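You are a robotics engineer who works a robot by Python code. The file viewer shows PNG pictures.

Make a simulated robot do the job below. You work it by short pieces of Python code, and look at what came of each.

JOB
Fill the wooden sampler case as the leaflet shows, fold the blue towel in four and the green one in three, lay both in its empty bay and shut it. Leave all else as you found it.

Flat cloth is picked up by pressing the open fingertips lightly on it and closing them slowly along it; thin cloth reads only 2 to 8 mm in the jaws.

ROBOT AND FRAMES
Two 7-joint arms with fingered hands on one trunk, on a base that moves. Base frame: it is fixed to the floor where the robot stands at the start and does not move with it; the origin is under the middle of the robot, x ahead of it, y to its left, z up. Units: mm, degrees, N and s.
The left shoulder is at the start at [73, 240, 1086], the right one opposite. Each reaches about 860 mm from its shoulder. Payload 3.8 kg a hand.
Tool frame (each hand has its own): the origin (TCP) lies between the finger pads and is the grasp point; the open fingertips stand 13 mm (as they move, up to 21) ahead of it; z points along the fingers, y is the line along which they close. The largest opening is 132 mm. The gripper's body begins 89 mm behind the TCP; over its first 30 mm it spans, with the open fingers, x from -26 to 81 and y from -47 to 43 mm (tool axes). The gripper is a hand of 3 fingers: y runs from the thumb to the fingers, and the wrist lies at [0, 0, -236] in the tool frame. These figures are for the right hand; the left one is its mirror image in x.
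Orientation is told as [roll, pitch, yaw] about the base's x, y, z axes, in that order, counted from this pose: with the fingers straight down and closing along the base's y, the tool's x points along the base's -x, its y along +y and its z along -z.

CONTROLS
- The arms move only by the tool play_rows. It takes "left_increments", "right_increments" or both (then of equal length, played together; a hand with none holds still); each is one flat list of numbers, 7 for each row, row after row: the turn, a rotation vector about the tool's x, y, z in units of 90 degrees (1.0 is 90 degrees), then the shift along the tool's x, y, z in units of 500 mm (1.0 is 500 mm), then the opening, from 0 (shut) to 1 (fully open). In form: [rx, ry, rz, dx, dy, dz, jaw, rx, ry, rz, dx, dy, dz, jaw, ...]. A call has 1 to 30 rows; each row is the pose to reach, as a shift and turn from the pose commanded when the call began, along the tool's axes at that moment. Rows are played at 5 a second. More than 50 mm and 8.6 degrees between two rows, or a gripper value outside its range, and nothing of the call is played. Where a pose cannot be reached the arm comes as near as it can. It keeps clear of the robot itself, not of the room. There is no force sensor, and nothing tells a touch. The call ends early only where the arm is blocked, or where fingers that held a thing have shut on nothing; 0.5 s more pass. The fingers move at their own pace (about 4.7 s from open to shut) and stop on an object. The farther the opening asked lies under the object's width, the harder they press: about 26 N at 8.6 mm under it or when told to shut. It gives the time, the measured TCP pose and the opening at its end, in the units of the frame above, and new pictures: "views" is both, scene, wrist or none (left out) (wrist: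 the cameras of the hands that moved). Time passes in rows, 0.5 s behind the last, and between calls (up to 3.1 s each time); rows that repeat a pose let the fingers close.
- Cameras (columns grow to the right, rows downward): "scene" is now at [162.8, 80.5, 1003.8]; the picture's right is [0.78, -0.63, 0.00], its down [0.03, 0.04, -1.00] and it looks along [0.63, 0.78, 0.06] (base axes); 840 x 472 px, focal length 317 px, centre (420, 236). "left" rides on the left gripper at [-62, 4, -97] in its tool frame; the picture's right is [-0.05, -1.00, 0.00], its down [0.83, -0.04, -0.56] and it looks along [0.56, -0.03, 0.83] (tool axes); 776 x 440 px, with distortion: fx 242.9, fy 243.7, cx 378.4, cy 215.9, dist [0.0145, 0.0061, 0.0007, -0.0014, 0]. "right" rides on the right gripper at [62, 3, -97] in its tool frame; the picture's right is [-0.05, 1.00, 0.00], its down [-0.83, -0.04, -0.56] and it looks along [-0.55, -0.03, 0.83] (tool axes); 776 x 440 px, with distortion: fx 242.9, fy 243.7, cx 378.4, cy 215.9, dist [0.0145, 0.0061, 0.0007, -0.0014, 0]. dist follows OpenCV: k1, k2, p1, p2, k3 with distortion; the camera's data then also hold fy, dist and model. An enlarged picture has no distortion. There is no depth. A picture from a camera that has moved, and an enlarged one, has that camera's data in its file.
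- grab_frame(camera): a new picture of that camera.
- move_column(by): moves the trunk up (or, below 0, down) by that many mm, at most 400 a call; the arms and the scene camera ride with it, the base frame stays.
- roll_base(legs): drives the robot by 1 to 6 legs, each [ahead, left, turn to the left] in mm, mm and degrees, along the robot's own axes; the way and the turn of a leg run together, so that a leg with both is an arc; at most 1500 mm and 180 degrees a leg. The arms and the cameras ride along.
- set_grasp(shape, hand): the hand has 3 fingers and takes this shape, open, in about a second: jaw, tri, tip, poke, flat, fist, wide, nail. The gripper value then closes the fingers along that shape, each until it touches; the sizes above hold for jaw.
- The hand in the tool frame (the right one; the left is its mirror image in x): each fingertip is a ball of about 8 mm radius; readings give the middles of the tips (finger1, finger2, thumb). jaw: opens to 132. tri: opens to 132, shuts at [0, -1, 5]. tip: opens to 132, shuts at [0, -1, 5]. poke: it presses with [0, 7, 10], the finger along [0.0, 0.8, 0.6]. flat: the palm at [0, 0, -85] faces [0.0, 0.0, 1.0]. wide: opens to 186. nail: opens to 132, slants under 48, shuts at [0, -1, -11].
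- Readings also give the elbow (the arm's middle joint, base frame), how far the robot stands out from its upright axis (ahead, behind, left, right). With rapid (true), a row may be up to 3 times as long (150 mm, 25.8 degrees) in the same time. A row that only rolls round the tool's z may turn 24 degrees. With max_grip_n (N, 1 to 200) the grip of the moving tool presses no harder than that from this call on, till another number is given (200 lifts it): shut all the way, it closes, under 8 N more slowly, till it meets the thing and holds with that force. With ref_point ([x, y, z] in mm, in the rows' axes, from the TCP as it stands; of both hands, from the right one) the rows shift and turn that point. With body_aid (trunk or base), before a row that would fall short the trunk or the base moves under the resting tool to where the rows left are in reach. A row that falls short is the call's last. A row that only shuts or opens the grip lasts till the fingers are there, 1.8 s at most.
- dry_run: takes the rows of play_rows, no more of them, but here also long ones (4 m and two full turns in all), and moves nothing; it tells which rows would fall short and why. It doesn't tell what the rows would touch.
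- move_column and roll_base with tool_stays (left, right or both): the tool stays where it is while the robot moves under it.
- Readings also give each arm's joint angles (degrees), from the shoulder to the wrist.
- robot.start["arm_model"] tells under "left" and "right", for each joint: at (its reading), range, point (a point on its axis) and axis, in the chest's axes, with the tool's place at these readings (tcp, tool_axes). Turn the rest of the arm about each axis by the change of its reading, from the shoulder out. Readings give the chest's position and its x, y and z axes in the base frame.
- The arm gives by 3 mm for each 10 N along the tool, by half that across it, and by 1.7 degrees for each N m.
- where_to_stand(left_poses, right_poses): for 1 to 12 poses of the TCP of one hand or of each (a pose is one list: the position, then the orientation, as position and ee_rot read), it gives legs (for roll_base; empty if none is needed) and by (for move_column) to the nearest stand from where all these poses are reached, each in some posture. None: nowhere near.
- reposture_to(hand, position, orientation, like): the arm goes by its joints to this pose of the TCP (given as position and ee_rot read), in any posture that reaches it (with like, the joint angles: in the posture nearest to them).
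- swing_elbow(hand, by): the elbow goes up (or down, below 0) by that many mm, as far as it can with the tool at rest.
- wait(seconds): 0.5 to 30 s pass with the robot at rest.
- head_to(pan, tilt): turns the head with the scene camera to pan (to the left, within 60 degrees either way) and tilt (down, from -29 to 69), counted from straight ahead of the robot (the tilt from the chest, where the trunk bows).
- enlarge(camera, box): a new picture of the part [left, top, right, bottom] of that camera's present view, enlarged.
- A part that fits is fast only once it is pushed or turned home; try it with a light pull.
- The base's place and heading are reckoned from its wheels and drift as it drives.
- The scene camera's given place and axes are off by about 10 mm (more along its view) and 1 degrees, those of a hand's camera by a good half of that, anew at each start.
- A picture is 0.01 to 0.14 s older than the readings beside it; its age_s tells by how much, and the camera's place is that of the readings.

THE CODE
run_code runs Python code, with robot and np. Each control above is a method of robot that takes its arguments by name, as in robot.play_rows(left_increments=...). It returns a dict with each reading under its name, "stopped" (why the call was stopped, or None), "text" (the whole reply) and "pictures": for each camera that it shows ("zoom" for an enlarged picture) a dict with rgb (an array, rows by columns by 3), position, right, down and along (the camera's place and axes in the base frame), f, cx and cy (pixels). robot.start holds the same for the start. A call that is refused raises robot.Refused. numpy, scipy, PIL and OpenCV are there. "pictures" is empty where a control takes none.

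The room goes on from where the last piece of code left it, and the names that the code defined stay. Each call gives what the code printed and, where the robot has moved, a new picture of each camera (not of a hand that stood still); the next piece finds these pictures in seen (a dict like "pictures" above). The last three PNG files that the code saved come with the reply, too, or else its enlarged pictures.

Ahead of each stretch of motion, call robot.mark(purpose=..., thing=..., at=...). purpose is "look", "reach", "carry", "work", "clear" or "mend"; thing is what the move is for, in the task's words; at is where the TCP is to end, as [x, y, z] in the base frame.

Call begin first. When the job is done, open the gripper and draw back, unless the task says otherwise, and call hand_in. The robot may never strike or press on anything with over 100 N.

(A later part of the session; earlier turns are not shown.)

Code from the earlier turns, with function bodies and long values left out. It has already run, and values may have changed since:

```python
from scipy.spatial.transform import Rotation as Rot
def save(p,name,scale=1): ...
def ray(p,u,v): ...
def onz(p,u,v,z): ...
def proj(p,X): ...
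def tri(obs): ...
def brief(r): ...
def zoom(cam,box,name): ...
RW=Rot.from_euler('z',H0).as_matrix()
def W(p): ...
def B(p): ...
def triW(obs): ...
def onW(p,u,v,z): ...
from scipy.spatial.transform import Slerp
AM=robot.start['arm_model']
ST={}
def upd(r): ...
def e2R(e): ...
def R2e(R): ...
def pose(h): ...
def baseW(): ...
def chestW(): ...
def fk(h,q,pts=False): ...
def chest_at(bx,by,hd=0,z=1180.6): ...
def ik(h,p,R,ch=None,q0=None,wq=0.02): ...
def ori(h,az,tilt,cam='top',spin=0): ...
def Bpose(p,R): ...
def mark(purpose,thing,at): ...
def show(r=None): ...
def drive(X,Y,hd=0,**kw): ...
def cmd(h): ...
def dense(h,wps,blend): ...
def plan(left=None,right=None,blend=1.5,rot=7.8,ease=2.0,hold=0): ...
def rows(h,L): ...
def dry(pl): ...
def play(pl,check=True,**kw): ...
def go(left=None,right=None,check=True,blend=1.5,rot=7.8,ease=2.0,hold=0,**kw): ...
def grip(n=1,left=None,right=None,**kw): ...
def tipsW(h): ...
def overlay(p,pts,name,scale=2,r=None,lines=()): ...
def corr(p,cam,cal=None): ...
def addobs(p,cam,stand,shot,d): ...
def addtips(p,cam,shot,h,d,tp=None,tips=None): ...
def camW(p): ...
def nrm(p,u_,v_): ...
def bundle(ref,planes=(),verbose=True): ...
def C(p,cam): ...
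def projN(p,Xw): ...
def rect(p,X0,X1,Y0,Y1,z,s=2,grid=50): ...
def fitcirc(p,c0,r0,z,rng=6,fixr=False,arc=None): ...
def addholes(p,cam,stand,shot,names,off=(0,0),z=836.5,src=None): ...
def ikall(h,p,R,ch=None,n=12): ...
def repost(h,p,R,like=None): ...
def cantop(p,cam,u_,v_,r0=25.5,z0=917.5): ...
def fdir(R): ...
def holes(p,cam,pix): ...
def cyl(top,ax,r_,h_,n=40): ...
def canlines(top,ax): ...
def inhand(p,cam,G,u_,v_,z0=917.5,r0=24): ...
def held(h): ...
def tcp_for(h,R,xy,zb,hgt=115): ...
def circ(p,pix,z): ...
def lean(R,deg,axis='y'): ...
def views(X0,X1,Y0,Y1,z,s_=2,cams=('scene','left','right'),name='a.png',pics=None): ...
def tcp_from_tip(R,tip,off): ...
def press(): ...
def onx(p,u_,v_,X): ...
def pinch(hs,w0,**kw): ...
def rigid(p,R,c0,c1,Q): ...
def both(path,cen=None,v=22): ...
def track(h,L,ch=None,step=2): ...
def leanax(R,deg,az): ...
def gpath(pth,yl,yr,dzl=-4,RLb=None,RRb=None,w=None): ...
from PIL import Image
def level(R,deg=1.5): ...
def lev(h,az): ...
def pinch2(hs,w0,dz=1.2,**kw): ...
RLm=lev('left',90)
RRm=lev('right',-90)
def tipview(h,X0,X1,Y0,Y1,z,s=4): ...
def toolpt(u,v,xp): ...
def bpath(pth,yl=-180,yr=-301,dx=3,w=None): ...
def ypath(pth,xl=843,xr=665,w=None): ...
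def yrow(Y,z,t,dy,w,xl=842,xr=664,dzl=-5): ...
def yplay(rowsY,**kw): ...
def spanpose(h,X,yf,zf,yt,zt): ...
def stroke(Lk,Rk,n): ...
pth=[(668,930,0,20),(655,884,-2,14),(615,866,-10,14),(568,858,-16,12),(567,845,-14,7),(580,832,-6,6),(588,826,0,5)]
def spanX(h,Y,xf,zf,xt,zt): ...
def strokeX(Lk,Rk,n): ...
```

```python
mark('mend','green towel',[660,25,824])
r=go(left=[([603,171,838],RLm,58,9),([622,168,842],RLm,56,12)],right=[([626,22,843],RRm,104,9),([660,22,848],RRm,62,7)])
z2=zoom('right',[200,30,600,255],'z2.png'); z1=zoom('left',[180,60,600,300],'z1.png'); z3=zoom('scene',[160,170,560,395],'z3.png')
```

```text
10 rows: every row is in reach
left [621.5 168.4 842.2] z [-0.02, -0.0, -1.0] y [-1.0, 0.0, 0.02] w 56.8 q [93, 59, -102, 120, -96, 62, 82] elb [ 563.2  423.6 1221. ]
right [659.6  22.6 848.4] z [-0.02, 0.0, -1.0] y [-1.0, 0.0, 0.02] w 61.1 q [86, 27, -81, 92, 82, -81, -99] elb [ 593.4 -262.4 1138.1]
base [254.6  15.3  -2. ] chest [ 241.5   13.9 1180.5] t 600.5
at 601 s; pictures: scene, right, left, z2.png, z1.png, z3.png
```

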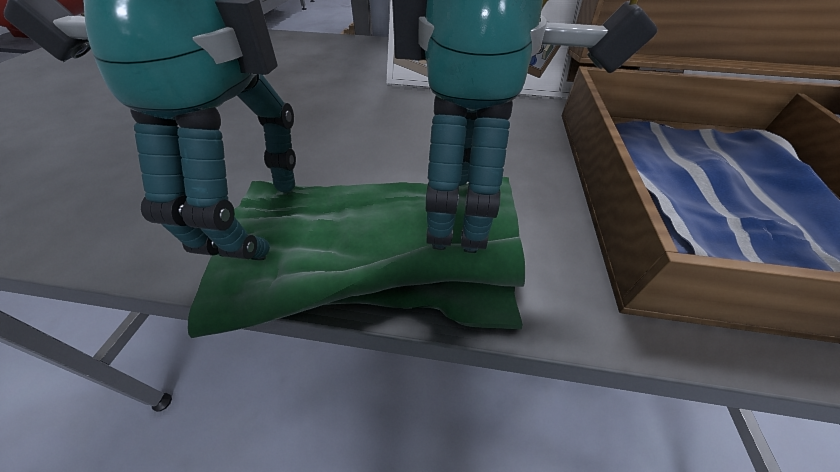

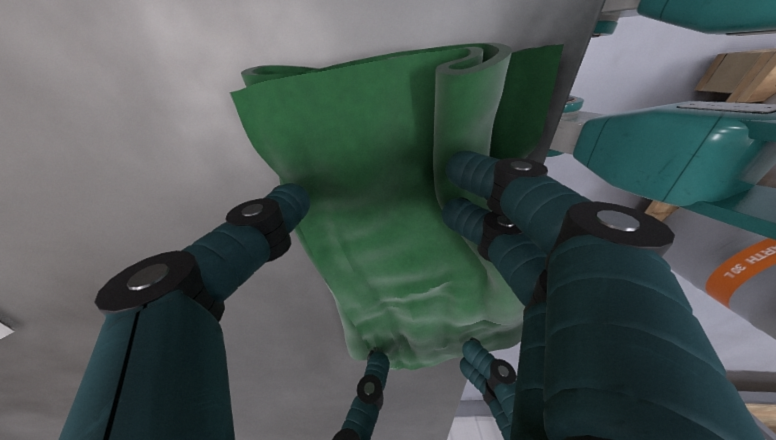

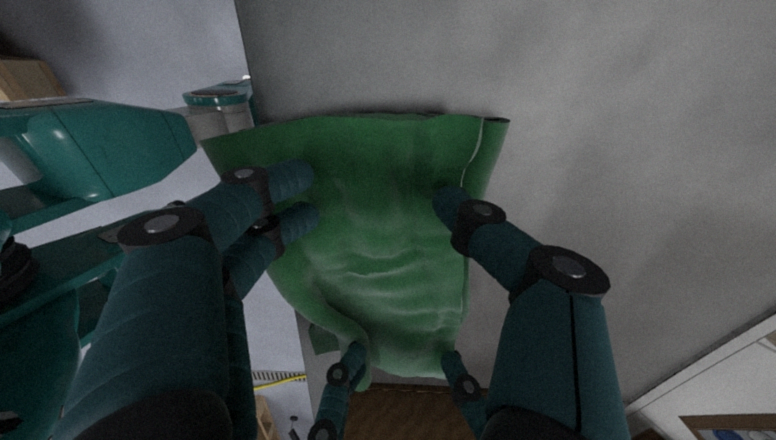

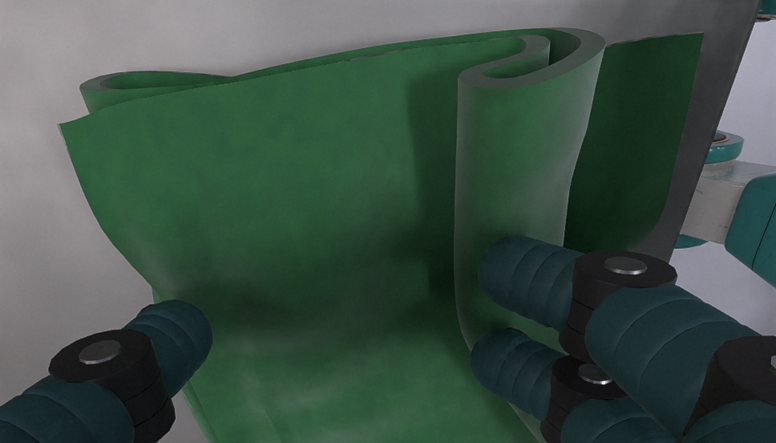

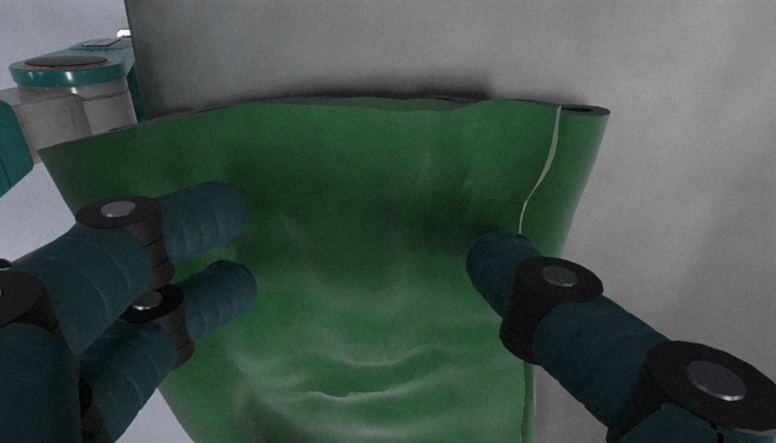

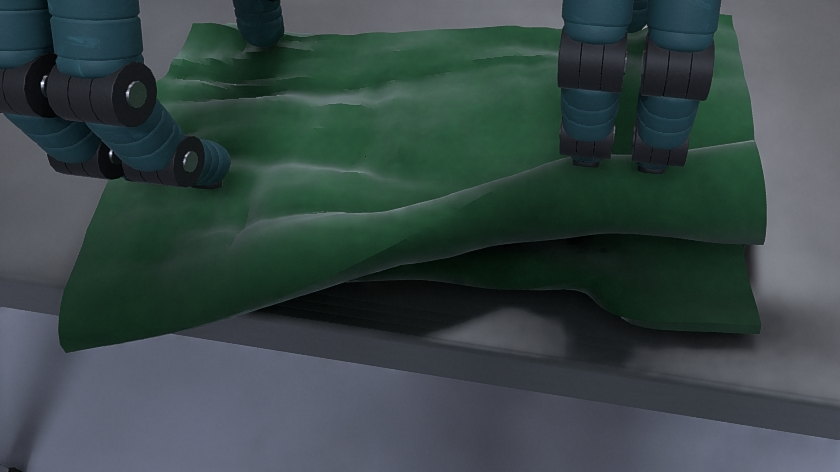

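```python
r=go(left=[([621,168,860],RLm,56,9),([621,172,875],RLm,56,9),([621,178,895],RLm,56,12)],right=[([635,22,850],RRm,62,8),([605,22,858],RRm,62,9),([600,18,898],RRm,58,14)])
z2=zoom('right',[200,30,600,255],'z2.png'); z1=zoom('left',[180,60,600,300],'z1.png'); z3=zoom('scene',[160,170,560,395],'z3.png')
```

```text
12 rows: every row is in reach
left [620.7 178.9 895.1] z [-0.02, -0.0, -1.0] y [-1.0, 0.0, 0.02] w 56.8 q [98, 64, -99, 123, -90, 66, 78] elb [ 546.6  439.8 1255. ]
right [600.2  18.6 898.2] z [-0.02, 0.0, -1.0] y [-1.0, 0.0, 0.02] w 58.7 q [88, 30, -78, 108, 84, -85, -87] elb [ 593.6 -279.1 1162.2]
base [254.6  15.3  -2. ] chest [ 240.9   14.1 1181. ] t 603.3
at 603 s; pictures: scene, right, left, z2.png, z1.png, z3.png
```

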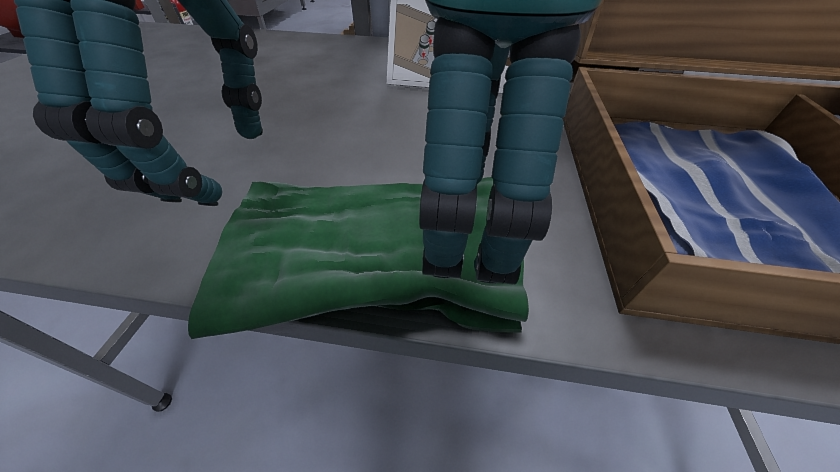

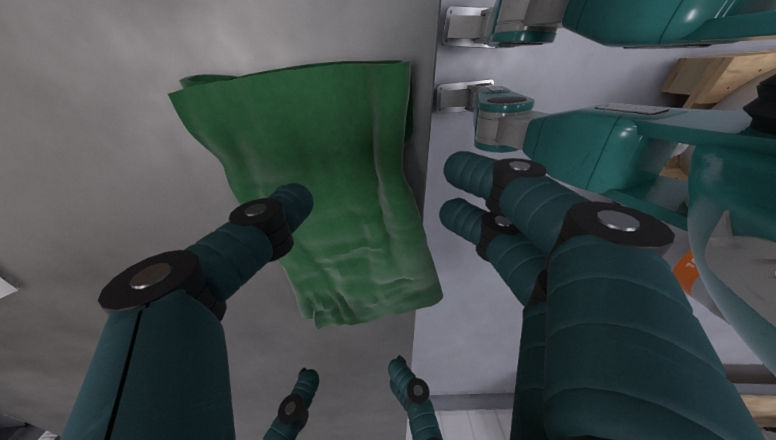

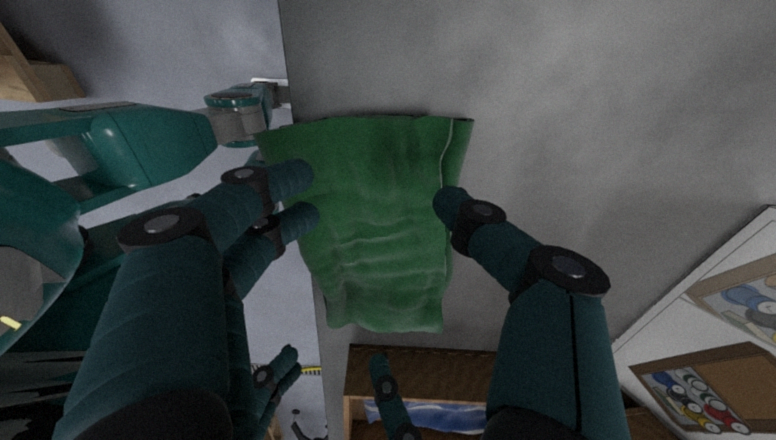

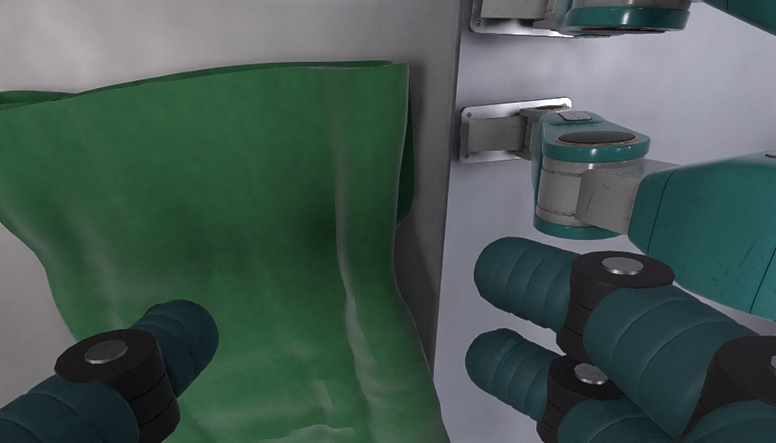

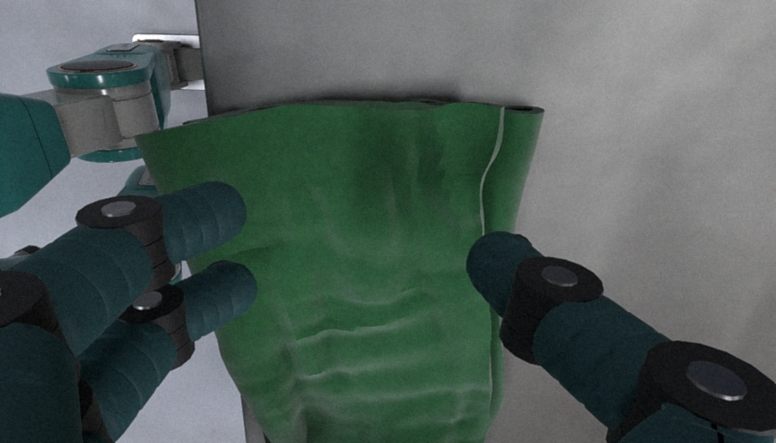

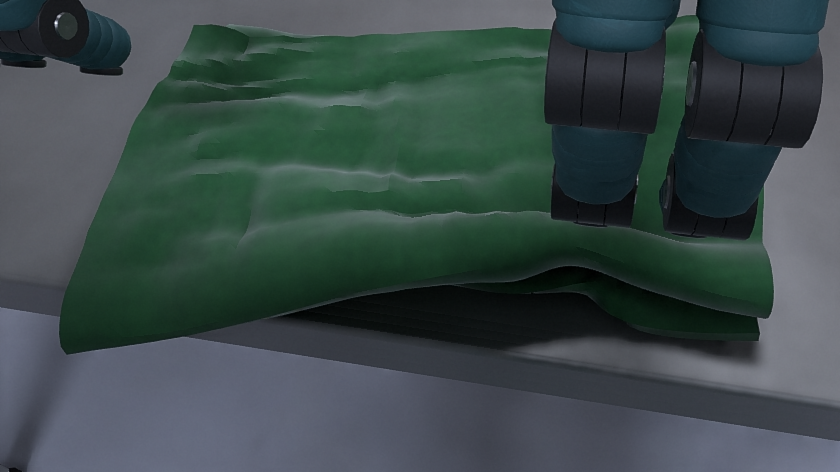

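```python
a=rect(C(seen['left'],'left'),490,770,-60,260,809,2.2); b=rect(C(seen['right'],'right'),490,770,-60,260,815,2.2)
Image.fromarray(np.hstack([a,b])).save('r2.png')
z1=zoom('left',[240,90,500,160],'z1.png')
```

```text
at 603 s; pictures: r2.png, z1.png
```

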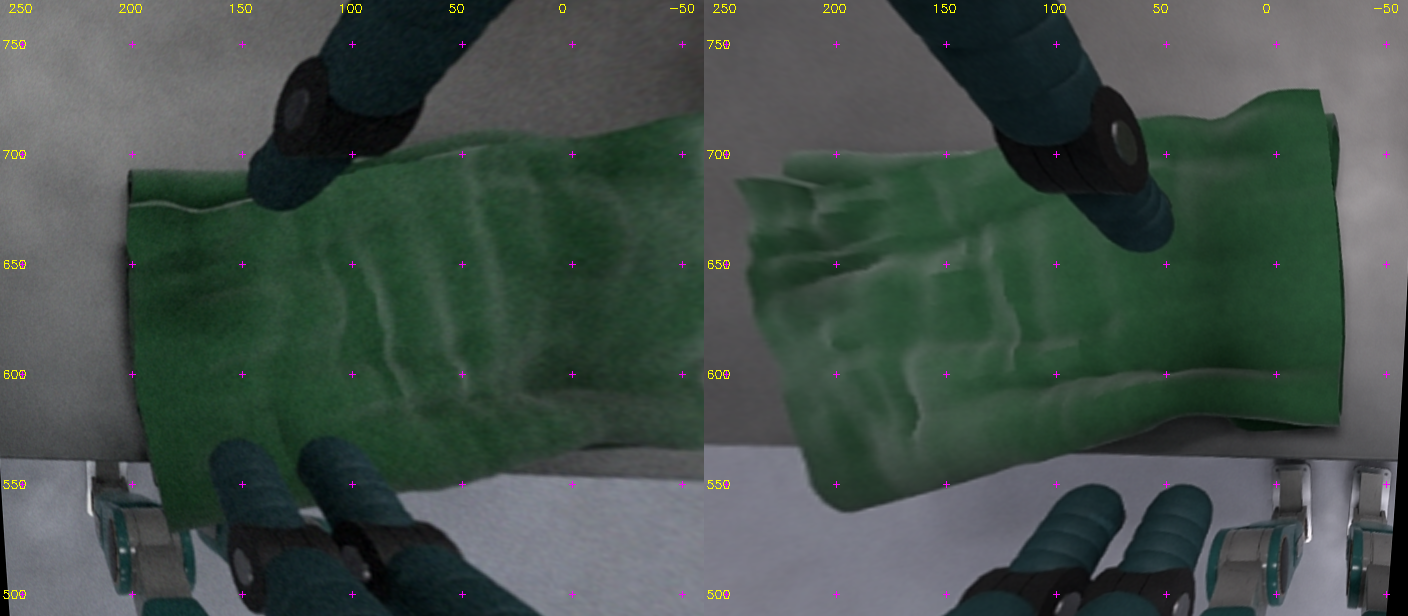

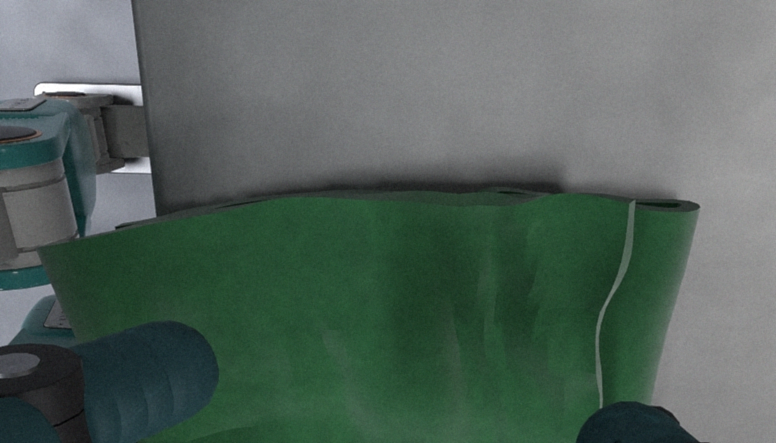

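```python
mark('mend','green towel',[598,14,822])
r=go(left=[([630,170,865],RLm,48,18),([635,168,835],RLm,44,12),([635,168,816.8],RLm,44,5)],right=[([650,14,885],RRm,50,18),([662,12,845],RRm,44,12),([662,12,822.3],RRm,44,5)],hold=1); print(press())
r=go(left=[([615,168,816.8],RLm,44,8)],right=[([598,14,822.3],RRm,44,8)]); print(press())
```

```text
14 rows: every row is in reach
left [634.6 168.1 819.7] z [-0.02, -0.0, -1.0] y [-1.0, 0.0, 0.02] w 36.3 q [91, 57, -103, 115, -97, 60, 79] elb [ 568.8  416.2 1207.8]
right [661.8  13.1 825.4] z [-0.02, 0.0, -1.0] y [-1.0, -0.0, 0.02] w 43.6 q [84, 27, -82, 91, 80, -79, -100] elb [ 589.7 -268.8 1124.9]
base [254.6  15.3  -2. ] chest [ 240.4   13.7 1180.6] t 606.6
{'left': [-0.4, 0.1, 2.9], 'right': [-0.2, 1.1, 3.1]}
11 rows: every row is in reach
left [616.2 167.4 820.2] z [-0.02, -0.0, -1.0] y [-1.0, 0.0, 0.02] w 35.3 q [91, 58, -103, 119, -100, 60, 83] elb [ 566.2  419.8 1208.8]
right [599.6  15.8 825.7] z [-0.02, 0.0, -1.0] y [-1.0, 0.0, 0.02] w 43.2 q [82, 28, -83, 105, 76, -80, -88] elb [ 587.9 -277.5 1118.8]
base [254.6  15.3  -2. ] chest [ 241.    13.8 1180.5] t 609.3
{'left': [1.2, -0.6, 3.4], 'right': [1.6, 1.8, 3.4]}
at 609 s; pictures: scene, right, left
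```

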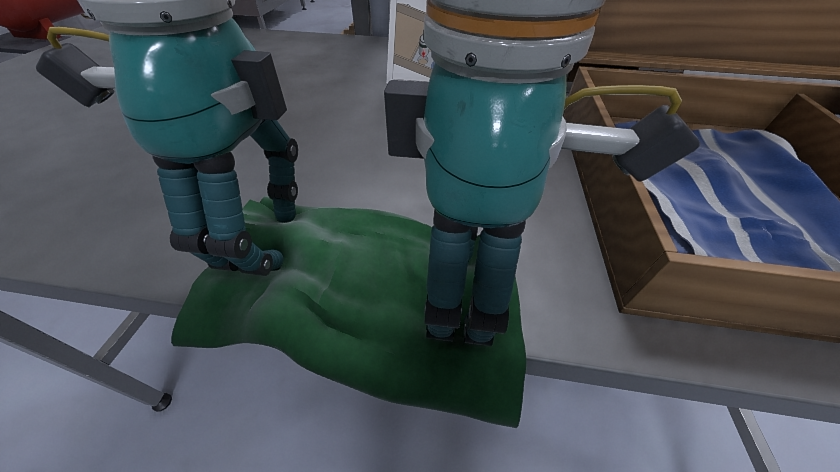

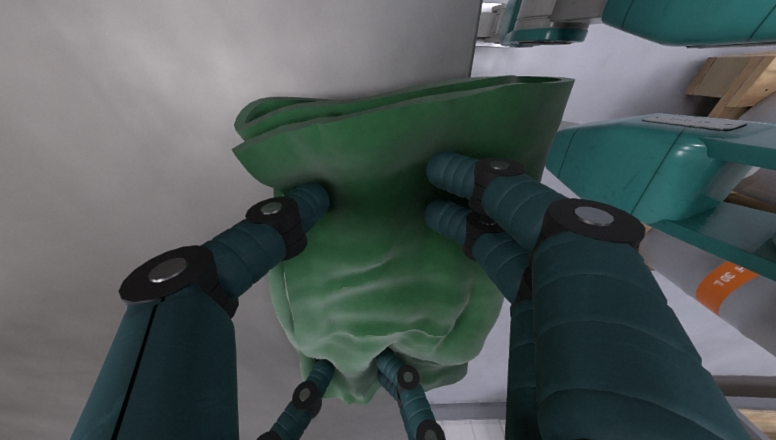

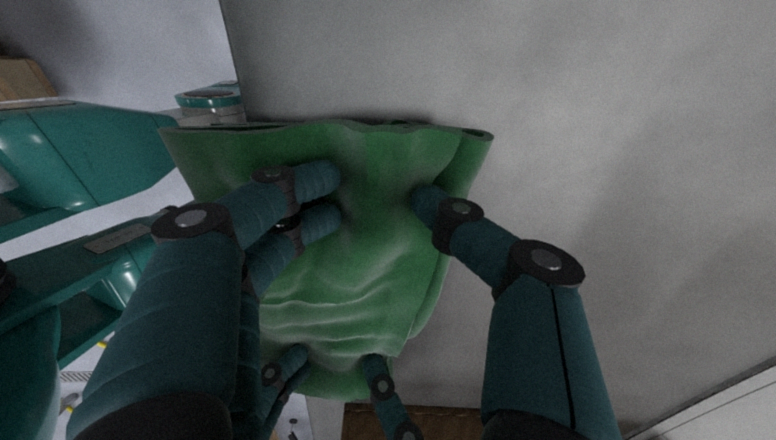

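```python
cl=C(seen['left'],'left'); cr=C(seen['right'],'right'); cs=C(seen['scene'],'scene')
print('right corner',triW([(cs,519,427),(cr,573,79)]),'left corner',triW([(cs,172,345),(cl,159,128)]))
```

```text
right corner (array([514.3, -24.5, 801.1]), [1.8, 1.8]) left corner (array([527.8, 196.3, 815.8]), [0.1, 0.1])
at 609 s; pictures: none, as the robot has not moved
```

```python
cp,cR=chestW(); b=baseW()
def chAt(X,Y,dz=0): return (cp+np.array([X-b[0],Y-b[1],dz]),cR)
def simpath(h,wps,ch,q0,n=6):
    q=np.array(q0,float); out=[]
    for (pa,Ra),(pb,Rb) in zip(wps[:-1],wps[1:]):
        sl=Slerp([0,1],Rot.from_matrix(np.array([Ra,Rb]))); em=0
        for s in np.linspace(0,1,n+1)[1:]:
            q,e,el=ik(h,np.array(pa)*(1-s)+np.array(pb)*s,sl(s).as_matrix(),ch,q,0.05); em=max(em,e)
        out.append((q.round().astype(int).tolist(),em,el.round().tolist()))
    return out
for BX in (60,-20):
  for dz in (0,-120):
    ch=chAt(BX,90,dz); print('base',BX,'dz',dz)
    for h,Y,Rb in(('left',170,ori('left',90,0)),('right',10,ori('right',-90,0))):
        w=[([BX+365,Y,880+dz],Rb),([470,Y,850],lean(Rb,-45)),([490,Y,805],lean(Rb,-80)),([541,Y,808],lean(Rb,-80)),([560,Y,900],lean(Rb,-60)),([590,Y,1010],lean(Rb,-15))]
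        print(' ',h,simpath(h,w,ch,ST[h+'_joint angles'])[1:])
```

```text
base 60 dz 0
  left [([91, 3, -146, 108, -164, 113, 170], 0.1, [393.0, 229.0, 1106.0]), ([95, 5, -147, 103, -164, 104, 169], 2.6, [400.0, 233.0, 1127.0]), ([110, 31, -129, 122, -159, 82, 147], 0.1, [414.0, 338.0, 1259.0]), ([116, 49, -102, 96, -82, 65, 70], 0, [381.0, 416.0, 1323.0])]
  right [([59, 28, -108, 107, -33, -102, -61], 0, [323.0, -242.0, 994.0]), ([53, 30, -94, 102, -37, -89, -69], 0, [300.0, -261.0, 975.0]), ([62, 38, -76, 120, 0, -90, -88], 0, [334.0, -287.0, 1041.0]), ([89, 39, -60, 91, 74, -95, -114], 0, [390.0, -249.0, 1185.0])]
base 60 dz -120
  left [([110, 9, -140, 129, -157, 115, 171], 0.1, [405.0, 226.0, 1100.0]), ([110, 16, -139, 123, -163, 106, 163], 0.1, [413.0, 262.0, 1114.0]), ([122, 44, -119, 132, -147, 79, 135], 0.1, [380.0, 385.0, 1224.0]), ([125, 51, -96, 89, -72, 78, 62], 0, [357.0, 415.0, 1249.0])]
  right [([106, 13, -134, 127, 15, -115, -20], 0.2, [401.0, -95.0, 1086.0]), ([105, 19, -132, 121, 10, -106, -27], 0.1, [405.0, -129.0, 1096.0]), ([118, 42, -113, 129, 32, -80, -51], 0, [372.0, -225.0, 1203.0]), ([122, 46, -91, 84, 106, -80, -120], 0, [353.0, -232.0, 1237.0])]
base -20 dz 0
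  left [([95, 6, -147, 98, -164, 98, 167], 6.6, [322.0, 236.0, 1132.0]), ([96, 7, -147, 90, -164, 89, 165], 11.0, [325.0, 241.0, 1140.0]), ([109, 33, -129, 108, -159, 68, 141], 4.3, [334.0, 346.0, 1259.0]), ([112, 41, -100, 72, -77, 67, 54], 0, [321.0, 378.0, 1295.0])]
  right [([64, 28, -105, 97, -27, -90, -58], 0, [261.0, -236.0, 1016.0]), ([63, 28, -98, 89, -27, -80, -60], 0, [260.0, -235.0, 1014.0]), ([77, 39, -86, 105, 9, -76, -80], 0, [291.0, -268.0, 1108.0]), ([97, 33, -70, 66, 80, -85, -129], 0, [321.0, -203.0, 1215.0])]
base -20 dz -120
  left [([111, 17, -140, 118, -164, 101, 163], 0.1, [332.0, 264.0, 1120.0]), ([113, 17, -143, 110, -164, 90, 163], 0.1, [330.0, 263.0, 1133.0]), ([121, 44, -120, 116, -147, 66, 127], 0.1, [303.0, 389.0, 1215.0]), ([121, 41, -96, 64, -71, 80, 47], 0, [304.0, 367.0, 1222.0])]
  right [([80, 35, -105, 117, -14, -99, -61], 0, [299.0, -249.0, 990.0]), ([77, 37, -97, 108, -14, -88, -66], 0, [293.0, -258.0, 981.0]), ([91, 46, -83, 113, 26, -80, -83], 0, [299.0, -277.0, 1079.0]), ([110, 33, -71, 57, 89, -92, -134], 0, [311.0, -183.0, 1168.0])]
at 609 s; pictures: none, as the robot has not moved
```

```python
rg={h:np.array(AM[h]['range']) for h in('left','right')}
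def marg(h,q): q=np.array(q); return float(np.min(np.minimum(q-rg[h][:,0],rg[h][:,1]-q)))
res=[]
for BX in (0,70):
 for BY in (-70,10):
  for dz in (0,-100,-200):
   for th in (60,):
    ch=chAt(BX,BY,dz); o={}
    for h,Y,Rb in(('left',170,ori('left',90,0)),('right',10,ori('right',-90,0))):
        w=[([BX+365,BY+(163 if h=='left' else 0),880],Rb),([485,Y,808],lean(Rb,-th)),([541,Y,808],lean(Rb,-th)),([570,Y,930],lean(Rb,-40))]
        o[h]=simpath(h,w,ch,ST[h+'_joint angles'],n=4)
    print(BX,BY,dz,th,[(h,[ (round(marg(h,x[0])),x[1]) for x in o[h]],o[h][1][0]) for h in o])
```

```text
0 -70 0 60 [('left', [(0, 17.0), (0, 23.4), (23, 32.2)], [15, -23, 31, 109, -164, 50, -43]), ('right', [(28, 0), (29, 0), (39, 0)], [84, 6, -104, 77, 15, -77, -62])]
0 -70 -100 60 [('left', [(0, 38.9), (0, 37.1), (30, 0.1)], [33, 61, -36, 123, -164, 65, 65]), ('right', [(24, 0), (34, 0), (39, 0)], [98, 12, -103, 90, 28, -81, -61])]
0 -70 -200 60 [('left', [(0, 0.4), (4, 0.1), (33, 0)], [68, 79, -70, 132, -160, 68, 91]), ('right', [(24, 0), (33, 0), (37, 0)], [111, 18, -99, 98, 40, -82, -63])]
0 10 0 60 [('left', [(0, 22.7), (0, 23.1), (21, 12.2)], [106, 23, -147, 107, -164, 71, 162]), ('right', [(27, 0), (36, 0), (42, 0)], [80, 20, -103, 91, 8, -79, -62])]
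0 10 -100 60 [('left', [(0, 10.5), (0, 11.0), (26, 0.1)], [120, 32, -147, 121, -164, 68, 159]), ('right', [(22, 0), (32, 0), (41, 0)], [94, 26, -102, 104, 21, -83, -62])]
0 10 -200 60 [('left', [(3, 0.1), (6, 0.1), (34, 0)], [98, 65, -100, 130, -158, 75, 110]), ('right', [(22, 0), (32, 0), (38, 0)], [107, 31, -99, 111, 33, -83, -64])]
70 -70 0 60 [('left', [(0, 31.0), (0, 15.2), (16, 36.6)], [0, -23, 21, 120, -164, 51, -38]), ('right', [(18, 0), (27, 0), (34, 0)], [86, 4, -109, 89, 17, -88, -53])]
70 -70 -100 60 [('left', [(0, 51.5), (0, 51.7), (14, 7.3)], [119, 42, -147, 135, -164, 79, 155]), ('right', [(16, 0), (27, 0), (38, 0)], [107, 8, -109, 102, 34, -88, -47])]
70 -70 -200 60 [('left', [(0, 58.6), (0, 46.6), (16, 0.1)], [27, 58, -21, 144, -164, 86, 60]), ('right', [(18, 0), (29, 0), (37, 0)], [121, 14, -104, 109, 47, -86, -49])]
70 10 0 60 [('left', [(0, 18.8), (0, 22.2), (18, 13.9)], [104, 20, -147, 119, -164, 84, 167]), ('right', [(15, 0), (25, 0), (36, 0)], [82, 18, -109, 103, 9, -90, -54])]
70 10 -100 60 [('left', [(0, 6.5), (0, 10.0), (15, 0.1)], [120, 29, -147, 133, -164, 81, 165]), ('right', [(12, 0), (24, 0), (34, 0)], [103, 21, -112, 115, 26, -91, -46])]
70 10 -200 60 [('left', [(0, 38.0), (1, 26.8), (19, 0.1)], [129, 50, -138, 143, -160, 76, 145]), ('right', [(13, 0), (21, 0), (37, 0)], [118, 27, -107, 123, 39, -88, -48])]
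at 609 s; pictures: none, as the robot has not moved
```

```python
RLi=ori('left',-90,0); RRo=ori('right',-90,0)
ch=chAt(20,90,0)
w=[([470,180,830],lean(RLi,-75)),([485,180,808],lean(RLi,-75)),([541,180,808],lean(RLi,-75)),([560,180,880],lean(RLi,-60)),([570,180,1000],lean(RLi,-25)),([540,180,1060],lean(RLi,0))]
q0,e,el=ik('left',*w[0],ch,[70,30,-98,100,0,-85,115],0.05); print(q0.round(),e,el)
o=simpath('left',w,ch,q0); print(o)
w=[([385,95,890],RRo),([470,5,830],lean(RRo,-70)),([485,5,808],lean(RRo,-75)),([541,5,808],lean(RRo,-75)),([560,5,880],lean(RRo,-60)),([570,5,1000],lean(RRo,-25)),([540,5,1060],lean(RRo,0))]
o2=simpath('right',w,ch,ST['right_joint angles']); print(o2)
Q=lambda a:Rot.from_euler('z',a,degrees=True).as_matrix()
w=[([540,180,1060],RLi),([545,140,1060],Q(-45)@RLi),([565,80,1060],Q(-90)@RLi)]; o=simpath('left',w,ch,o[-1][0]); print(o)
ch2=chAt(290,-260,0); w=[([835,-270,1060],Q(-90)@RLi),([845,-320,980],Q(-90)@RLi),([845,-175,858],lean(Q(-90)@RLi,-8,'x'))]; print(simpath('left',w,ch2,o[-1][0]))
```

```text
[  62.   36. -104.  116.  -25. -101.  117.] 0.0 [ 310.4  438.8 1024.2]
[([51, 37, -92, 110, -33, -92, 109], 0, [270.0, 456.0, 982.0]), ([50, 36, -85, 102, -31, -82, 107], 0, [272.0, 453.0, 983.0]), ([59, 43, -74, 115, -1, -83, 92], 0, [304.0, 471.0, 1041.0]), ([83, 46, -59, 101, 63, -91, 70], 0, [353.0, 451.0, 1168.0]), ([101, 45, -70, 80, 99, -97, 59], 0, [361.0, 416.0, 1255.0])]
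[([76, 30, -113, 116, -10, -100, -53], 0, [332.0, -231.0, 1074.0]), ([63, 31, -105, 107, -25, -95, -62], 0, [296.0, -252.0, 1017.0]), ([61, 32, -97, 99, -25, -84, -65], 0, [292.0, -256.0, 1013.0]), ([71, 39, -85, 111, 4, -81, -79], 0, [317.0, -280.0, 1080.0]), ([91, 43, -69, 97, 67, -84, -109], 0, [344.0, -266.0, 1200.0]), ([104, 39, -74, 74, 100, -95, -124], 0, [350.0, -224.0, 1263.0])]
[([108, 40, -81, 74, 105, -91, 13], 0, [364.0, 378.0, 1282.0]), ([112, 28, -85, 58, 108, -91, -36], 0, [369.0, 305.0, 1284.0])]
[([108, 15, -89, 45, 108, -84, -38], 0, [639.0, -105.0, 1238.0]), ([91, 40, -91, 70, 102, -66, -42], 0, [640.0, 56.0, 1183.0])]
at 609 s; pictures: none, as the robot has not moved
```

```python
mark('mend','green towel',[625,185,930])
r=go(left=[([615,168,835],RLm,44,6),([625,190,930],RLm,60,22)],right=[([598,14,840],RRm,44,6),([612,-20,925],RRm,60,22)])
z3=zoom('scene',[150,180,570,440],'z3.png')
```

```text
10 rows: every row is in reach
left [624.7 191.  930.2] z [-0.02, 0.0, -1.0] y [-1.0, 0.0, 0.02] w 59.4 q [102, 69, -98, 124, -85, 69, 75] elb [ 532.   452.6 1274.1]
right [612.1 -18.8 925.6] z [-0.03, -0.0, -1.0] y [-1.0, -0.0, 0.03] w 58.7 q [90, 38, -75, 111, 88, -87, -90] elb [ 587.1 -315.4 1181. ]
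base [254.6  15.3  -2. ] chest [ 241.9   13.9 1180.5] t 612.1
at 612 s; pictures: scene, right, left, z3.png
```

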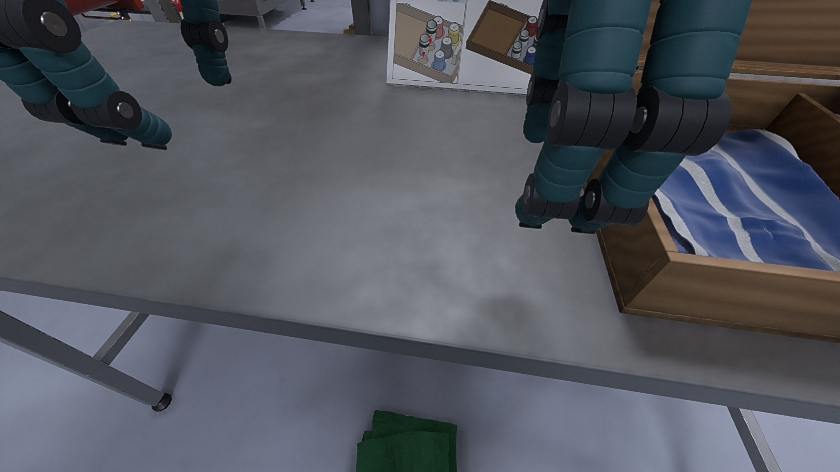

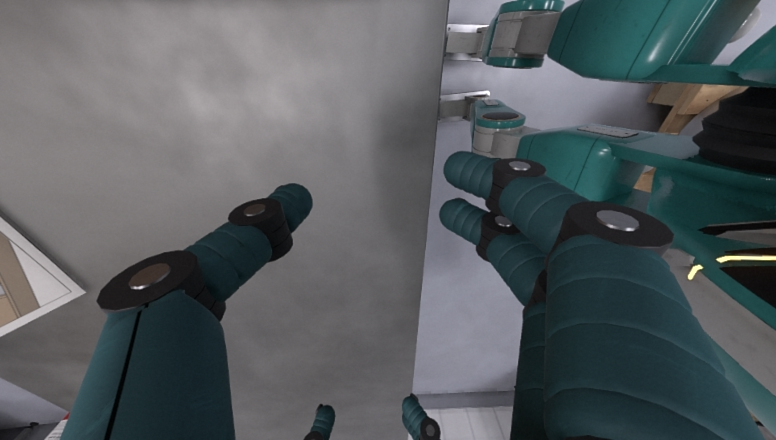

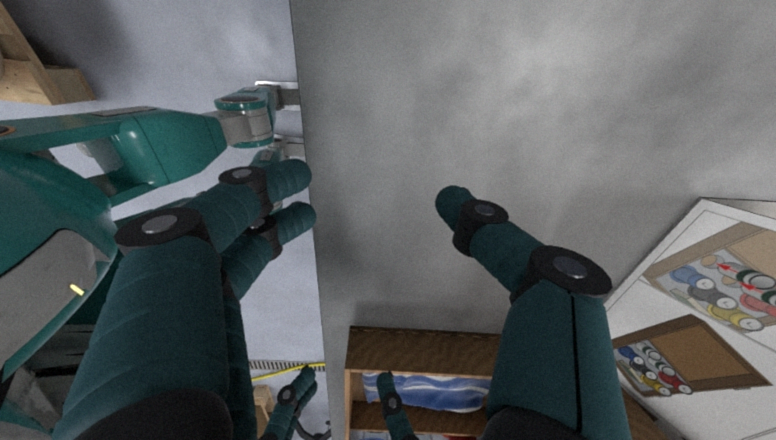

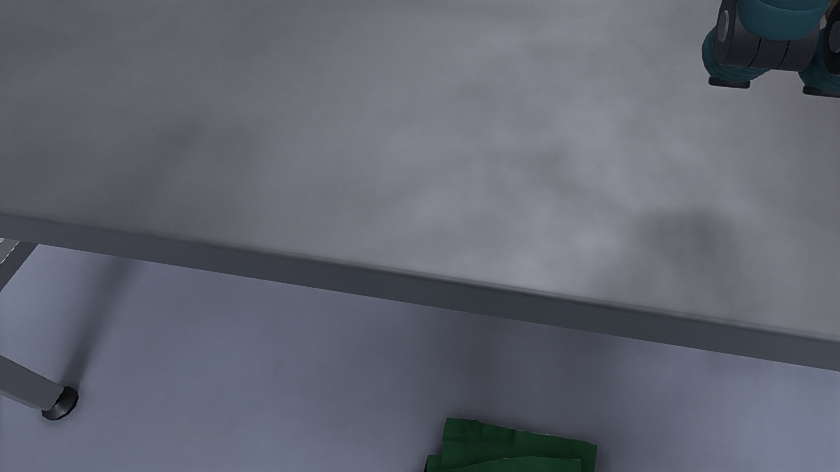

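```python
mark('look','green towel',[612,-19,925])
r=upd(robot.head_to(pan=8,tilt=69))
print(r['text'])
print({k:v for k,v in robot.start.items() if k not in('pictures','arm_model','text')})
print(robot.start['text'][:3000])
```

```text
time: 613.3
left_position: [1041.5, 927.1, 929.8]
left_ee_rot: [1.3, 0.0, 13.2]
left_gripper_width: 59.4
left_shape: jaw
left_fingertips: [[-11.8, 37.8, 5.2], [12.1, 38.1, 4.3], [-0.2, -38.7, 4.0]]
left_joint angles: [101.7, 68.6, -97.8, 124.0, -84.6, 68.6, 75.0]
left_elbow: [1274.1, 1077.0, 1274.0]
right_position: [834.5, 891.5, 925.2]
right_ee_rot: [1.6, 0.1, 13.3]
right_gripper_width: 58.7
right_shape: jaw
right_fingertips: [[11.9, 37.4, 5.3], [-11.8, 37.1, 4.9], [0.6, -39.0, 4.3]]
right_joint angles: [89.7, 37.9, -75.4, 111.2, 88.2, -86.7, -90.4]
right_elbow: [540.0, 848.0, 1181.0]
trunk travel left (down, up): [-478.0, 4.0]
robot x, y, heading: [786.0, 1247.2, -78.8]
stands out: [440.0, 280.0, 520.0, 370.0]
chest position: [781.8, 1259.3, 1180.5]
chest axes: [[0.1961, -0.9703, -0.1418], [0.9802, 0.1981, 0.0], [0.0281, -0.139, 0.9899]]
head pan, tilt: [7.9, 57.3]
cut short: leg 1
{'stopped': None, 'time': 0.0, 'left_position': [319.7, 372.0, 1154.9], 'left_ee_rot': [0.0, -0.3, -0.3], 'left_gripper_width': 132.0, 'left_shape': 'jaw', 'left_fingertips': [[-11.9, 73.8, 4.0], [12.4, 73.7, 4.5], [0.0, -75.6, 4.2]], 'left_joint angles': [55.0, 136.9, -4.6, 107.8, -40.2, 101.6, -65.5], 'left_elbow': [50.9, 474.9, 1308.0], 'right_position': [371.2, 27.0, 1112.6], 'right_ee_rot': [0.5, -0.3, 0.0], 'right_gripper_width': 132.0, 'right_shape': 'jaw', 'right_fingertips': [[12.5, 74.6, 5.1], [-13.2, 73.6, 5.5], [0.8, -74.0, 3.7]], 'right_joint angles': [144.3, 43.0, -72.9, 97.4, 123.8, -97.5, 0.3], 'right_elbow': [347.0, -268.1, 1291.0], 'trunk travel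 left (down, up)': [-394.0, 88.0], 'robot x, y, heading': [0.5, -0.3, 0.1], 'stands out': [440.0, 280.0, 550.0, 320.0], 'chest position': [35.8, -0.0, 1093.7], 'chest axes': [[0.9089, 0.0, -0.4171], [0.0, 1.0, 0.0], [0.4171, 0.0, 0.9089]], 'head pan, tilt': [51.0, -3.2]}
time: 0.0
left_position: [319.7, 372.0, 1154.9]
left_ee_rot: [0.0, -0.3, -0.3]
left_gripper_width: 132.0
left_shape: jaw
left_fingertips: [[-11.9, 73.8, 4.0], [12.4, 73.7, 4.5], [0.0, -75.6, 4.2]]
left_joint angles: [55.0, 136.9, -4.6, 107.8, -40.2, 101.6, -65.5]
left_elbow: [50.9, 474.9, 1308.0]
right_position: [371.2, 27.0, 1112.6]
right_ee_rot: [0.5, -0.3, 0.0]
right_gripper_width: 132.0
right_shape: jaw
right_fingertips: [[12.5, 74.6, 5.1], [-13.2, 73.6, 5.5], [0.8, -74.0, 3.7]]
right_joint angles: [144.3, 43.0, -72.9, 97.4, 123.8, -97.5, 0.3]
right_elbow: [347.0, -268.1, 1291.0]
trunk travel left (down, up): [-394.0, 88.0]
robot x, y, heading: [0.5, -0.3, 0.1]
stands out: [440.0, 280.0, 550.0, 320.0]
chest position: [35.8, -0.0, 1093.7]
chest axes: [[0.9089, 0.0, -0.4171], [0.0, 1.0, 0.0], [0.4171, 0.0, 0.9089]]
head pan, tilt: [51.0, -3.2]
at 613 s; pictures: scene
```

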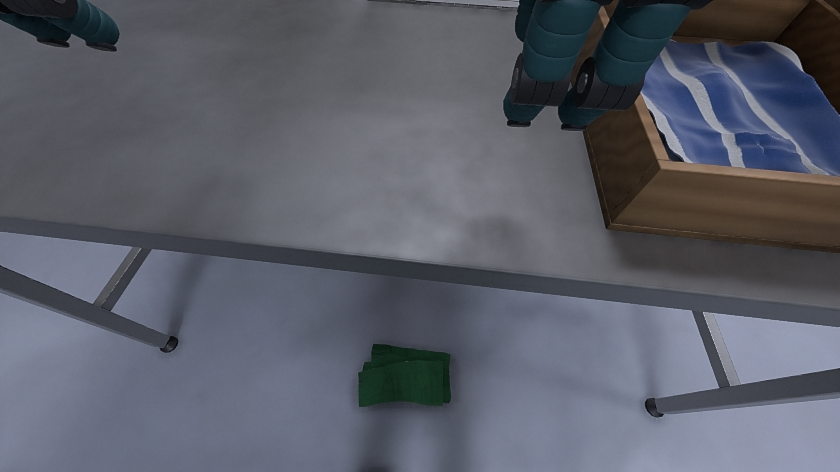

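```python
cs=C(seen['scene'],'scene')
for uv in [(359,406),(450,403),(450,353),(373,344),(405,380)]: print(np.round(onW(cs,*uv,10),0))
print('legs',onW(cs,170,345,10),onW(cs,654,407,10))
z=zoom('scene',[335,330,475,420],'z1.png')
def poseB(p,R): return [float(x) for x in B(p)]+[float(x) for x in R2e(RW@R)]
for zt in (20,100,200):
    try: print(zt,robot.where_to_stand(right_poses=[poseB([560,80,zt],ori('right',-90,0))])['text'])
    except Exception as e: print(zt,e)
```

```text
[518. 183.  10.]
[549. -67.  10.]
[683. -62.  10.]
[687. 173.  10.]
[596.  64.  10.]
legs [624.5 778.   10. ] [ 593.1 -635.2   10. ]
20 legs: [[0.0, 300.0, 0.0], [0.0, 0.0, 15.0]]
by: -400.0
100 legs: [[-75.0, 75.0, 0.0], [0.0, 0.0, 15.0]]
by: -400.0
200 legs: []
by: -400.0
at 613 s; pictures: scene, z1.png
```

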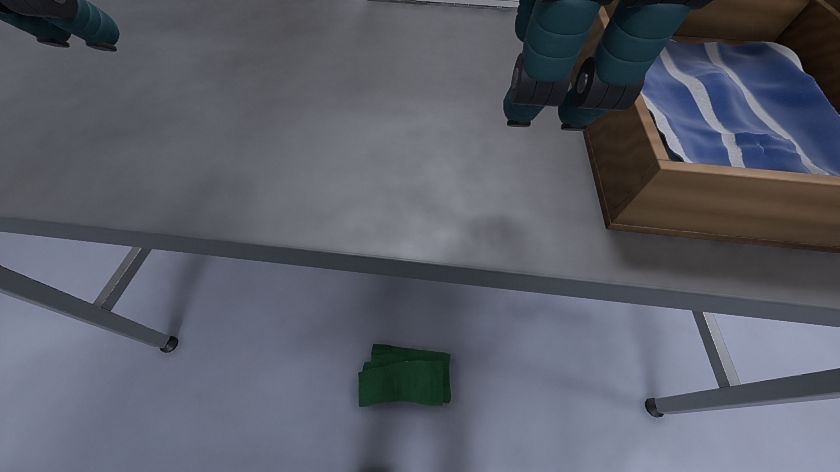

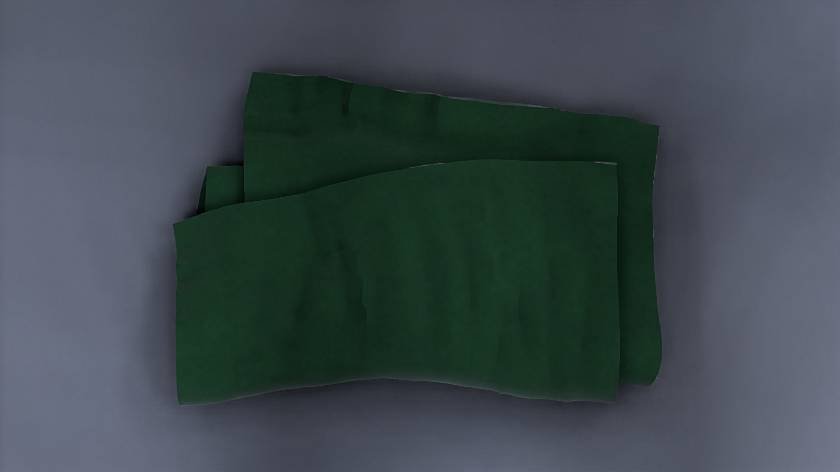

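```python
pr=robot.grab_frame(camera='right')['pictures']['right']; pl_=robot.grab_frame(camera='left')['pictures']['left']
cr=C(pr,'right'); cl=C(pl_,'left')
for uv in [(727,57),(676,60),(662,97),(640,180)]: print('right',uv,np.round(onW(cr,*uv,0),0),np.round(onW(cr,*uv,140),0))
for uv in [(52,65),(70,100),(0,90)]: print('left',uv,np.round(onW(cl,*uv,0),0),np.round(onW(cl,*uv,140),0))
print('feet',np.round(onW(cr,447,40,0),0),np.round(onW(cr,440,105,0),0))
z=zoom('right',[560,0,776,300],'z1.png')
```

```text
right (727, 57) [-605.   40.    0.] [-438.   25.  140.]
right (676, 60) [-444.   32.    0.] [-299.   18.  140.]
right (662, 97) [-470.  148.    0.] [-321.  118.  140.]
right (640, 180) [-581.  499.    0.] [-417.  420.  140.]
left (52, 65) [-550.  137.    0.] [-390.  153.  140.]
left (70, 100) [-568.   25.    0.] [-405.   56.  140.]
left (0, 90) [-788.   40.    0.] [-595.   68.  140.]
feet [357. -87.   0.] [364. 114.   0.]
at 613 s; pictures: z1.png
```

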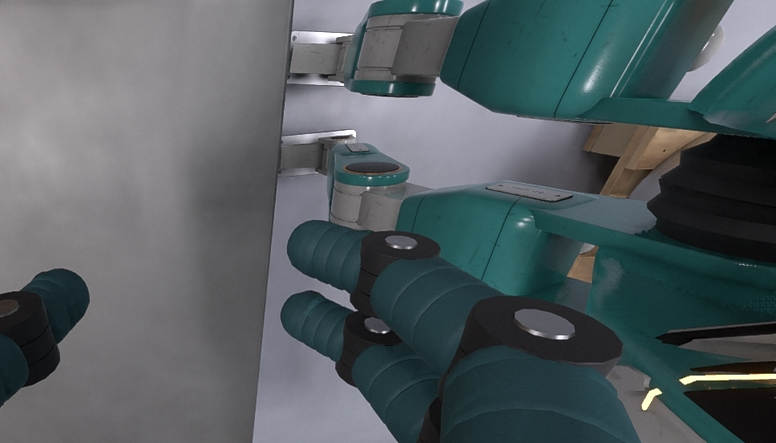

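```python
save(pr,'r.png',1.5); save(pl_,'l.png',1.5)
z1=zoom('left',[0,0,200,160],'z1.png')
```

```text
at 613 s; pictures: r.png, l.png, z1.png
```

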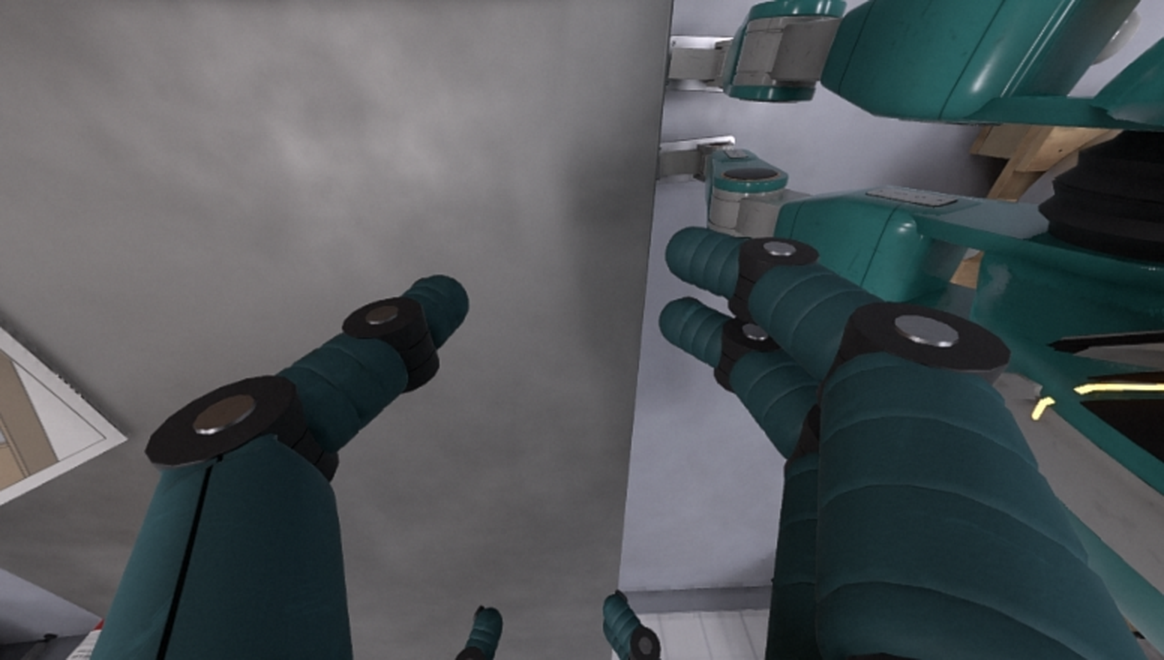

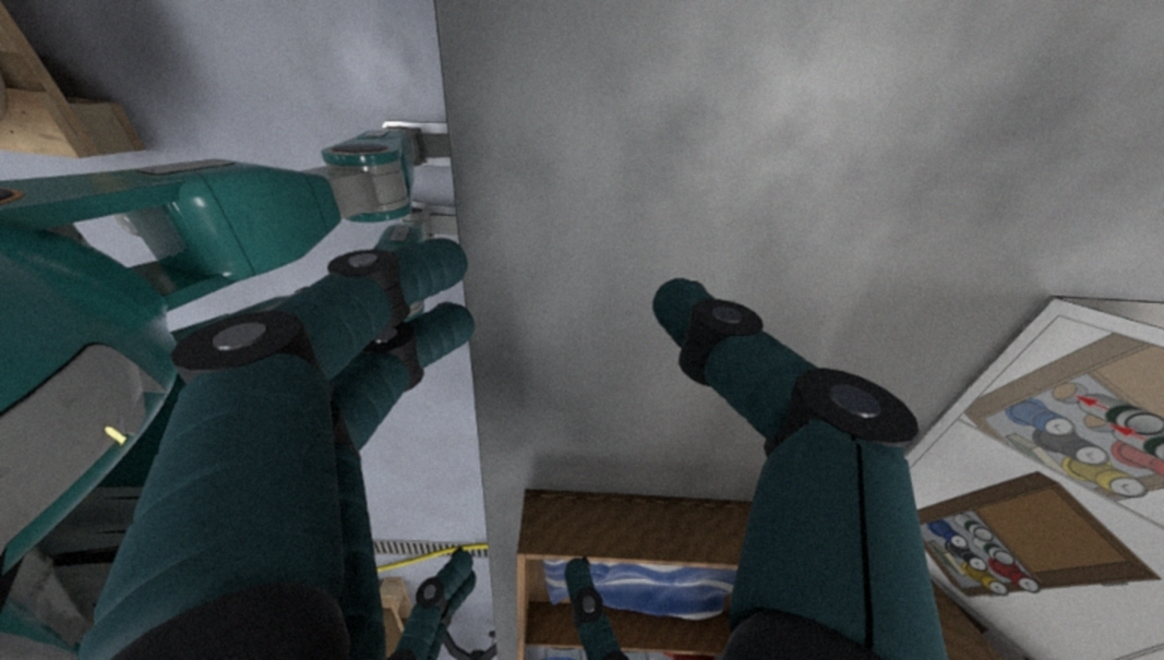

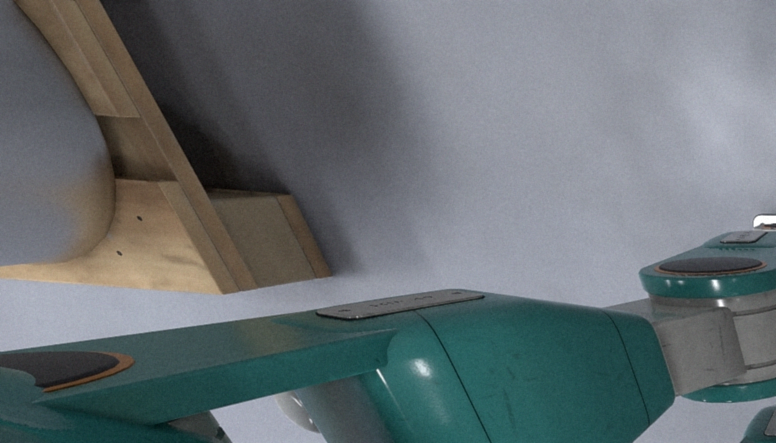

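```python
print('pallet corner floor',np.round(onW(cl,97,99,0),0),np.round(onW(cl,82,68,0),0),'top',np.round(onW(cl,52,104,144),0),np.round(onW(cl,8,2,144),0))
print('right',np.round(onW(cr,647,102,0),0),np.round(onW(cr,660,133,144),0),np.round(onW(cr,632,190,144),0))
for X in (520,600,680):
    for t in (0,25):
        r_=robot.where_to_stand(left_poses=[poseB([X,150,15],lean(ori('left',90,0),-t))],right_poses=[poseB([X,-30,15],lean(ori('right',-90,0),-t))]); print(X,t,r_['text'].replace('\n',' '))
```

```text
pallet corner floor [-466.   37.    0.] [-454.  137.    0.] top [-465.   40.  144.] [-388.  290.  144.]
right [-425.  162.    0.] [-380.  235.  144.] [-405.  461.  144.]
520 0 legs: [[-75.0, 225.0, 0.0], [0.0, 0.0, -15.0]] by: -400.0
520 25 legs: [[-150.0, 75.0, 0.0]] by: -400.0
600 0 legs: [[0.0, 75.0, 0.0]] by: -400.0
600 25 legs: [[-75.0, 75.0, 0.0]] by: -400.0
680 0 legs: [[75.0, 75.0, 0.0]] by: -400.0
680 25 legs: [[0.0, 75.0, 0.0]] by: -400.0
at 613 s; pictures: scene
```

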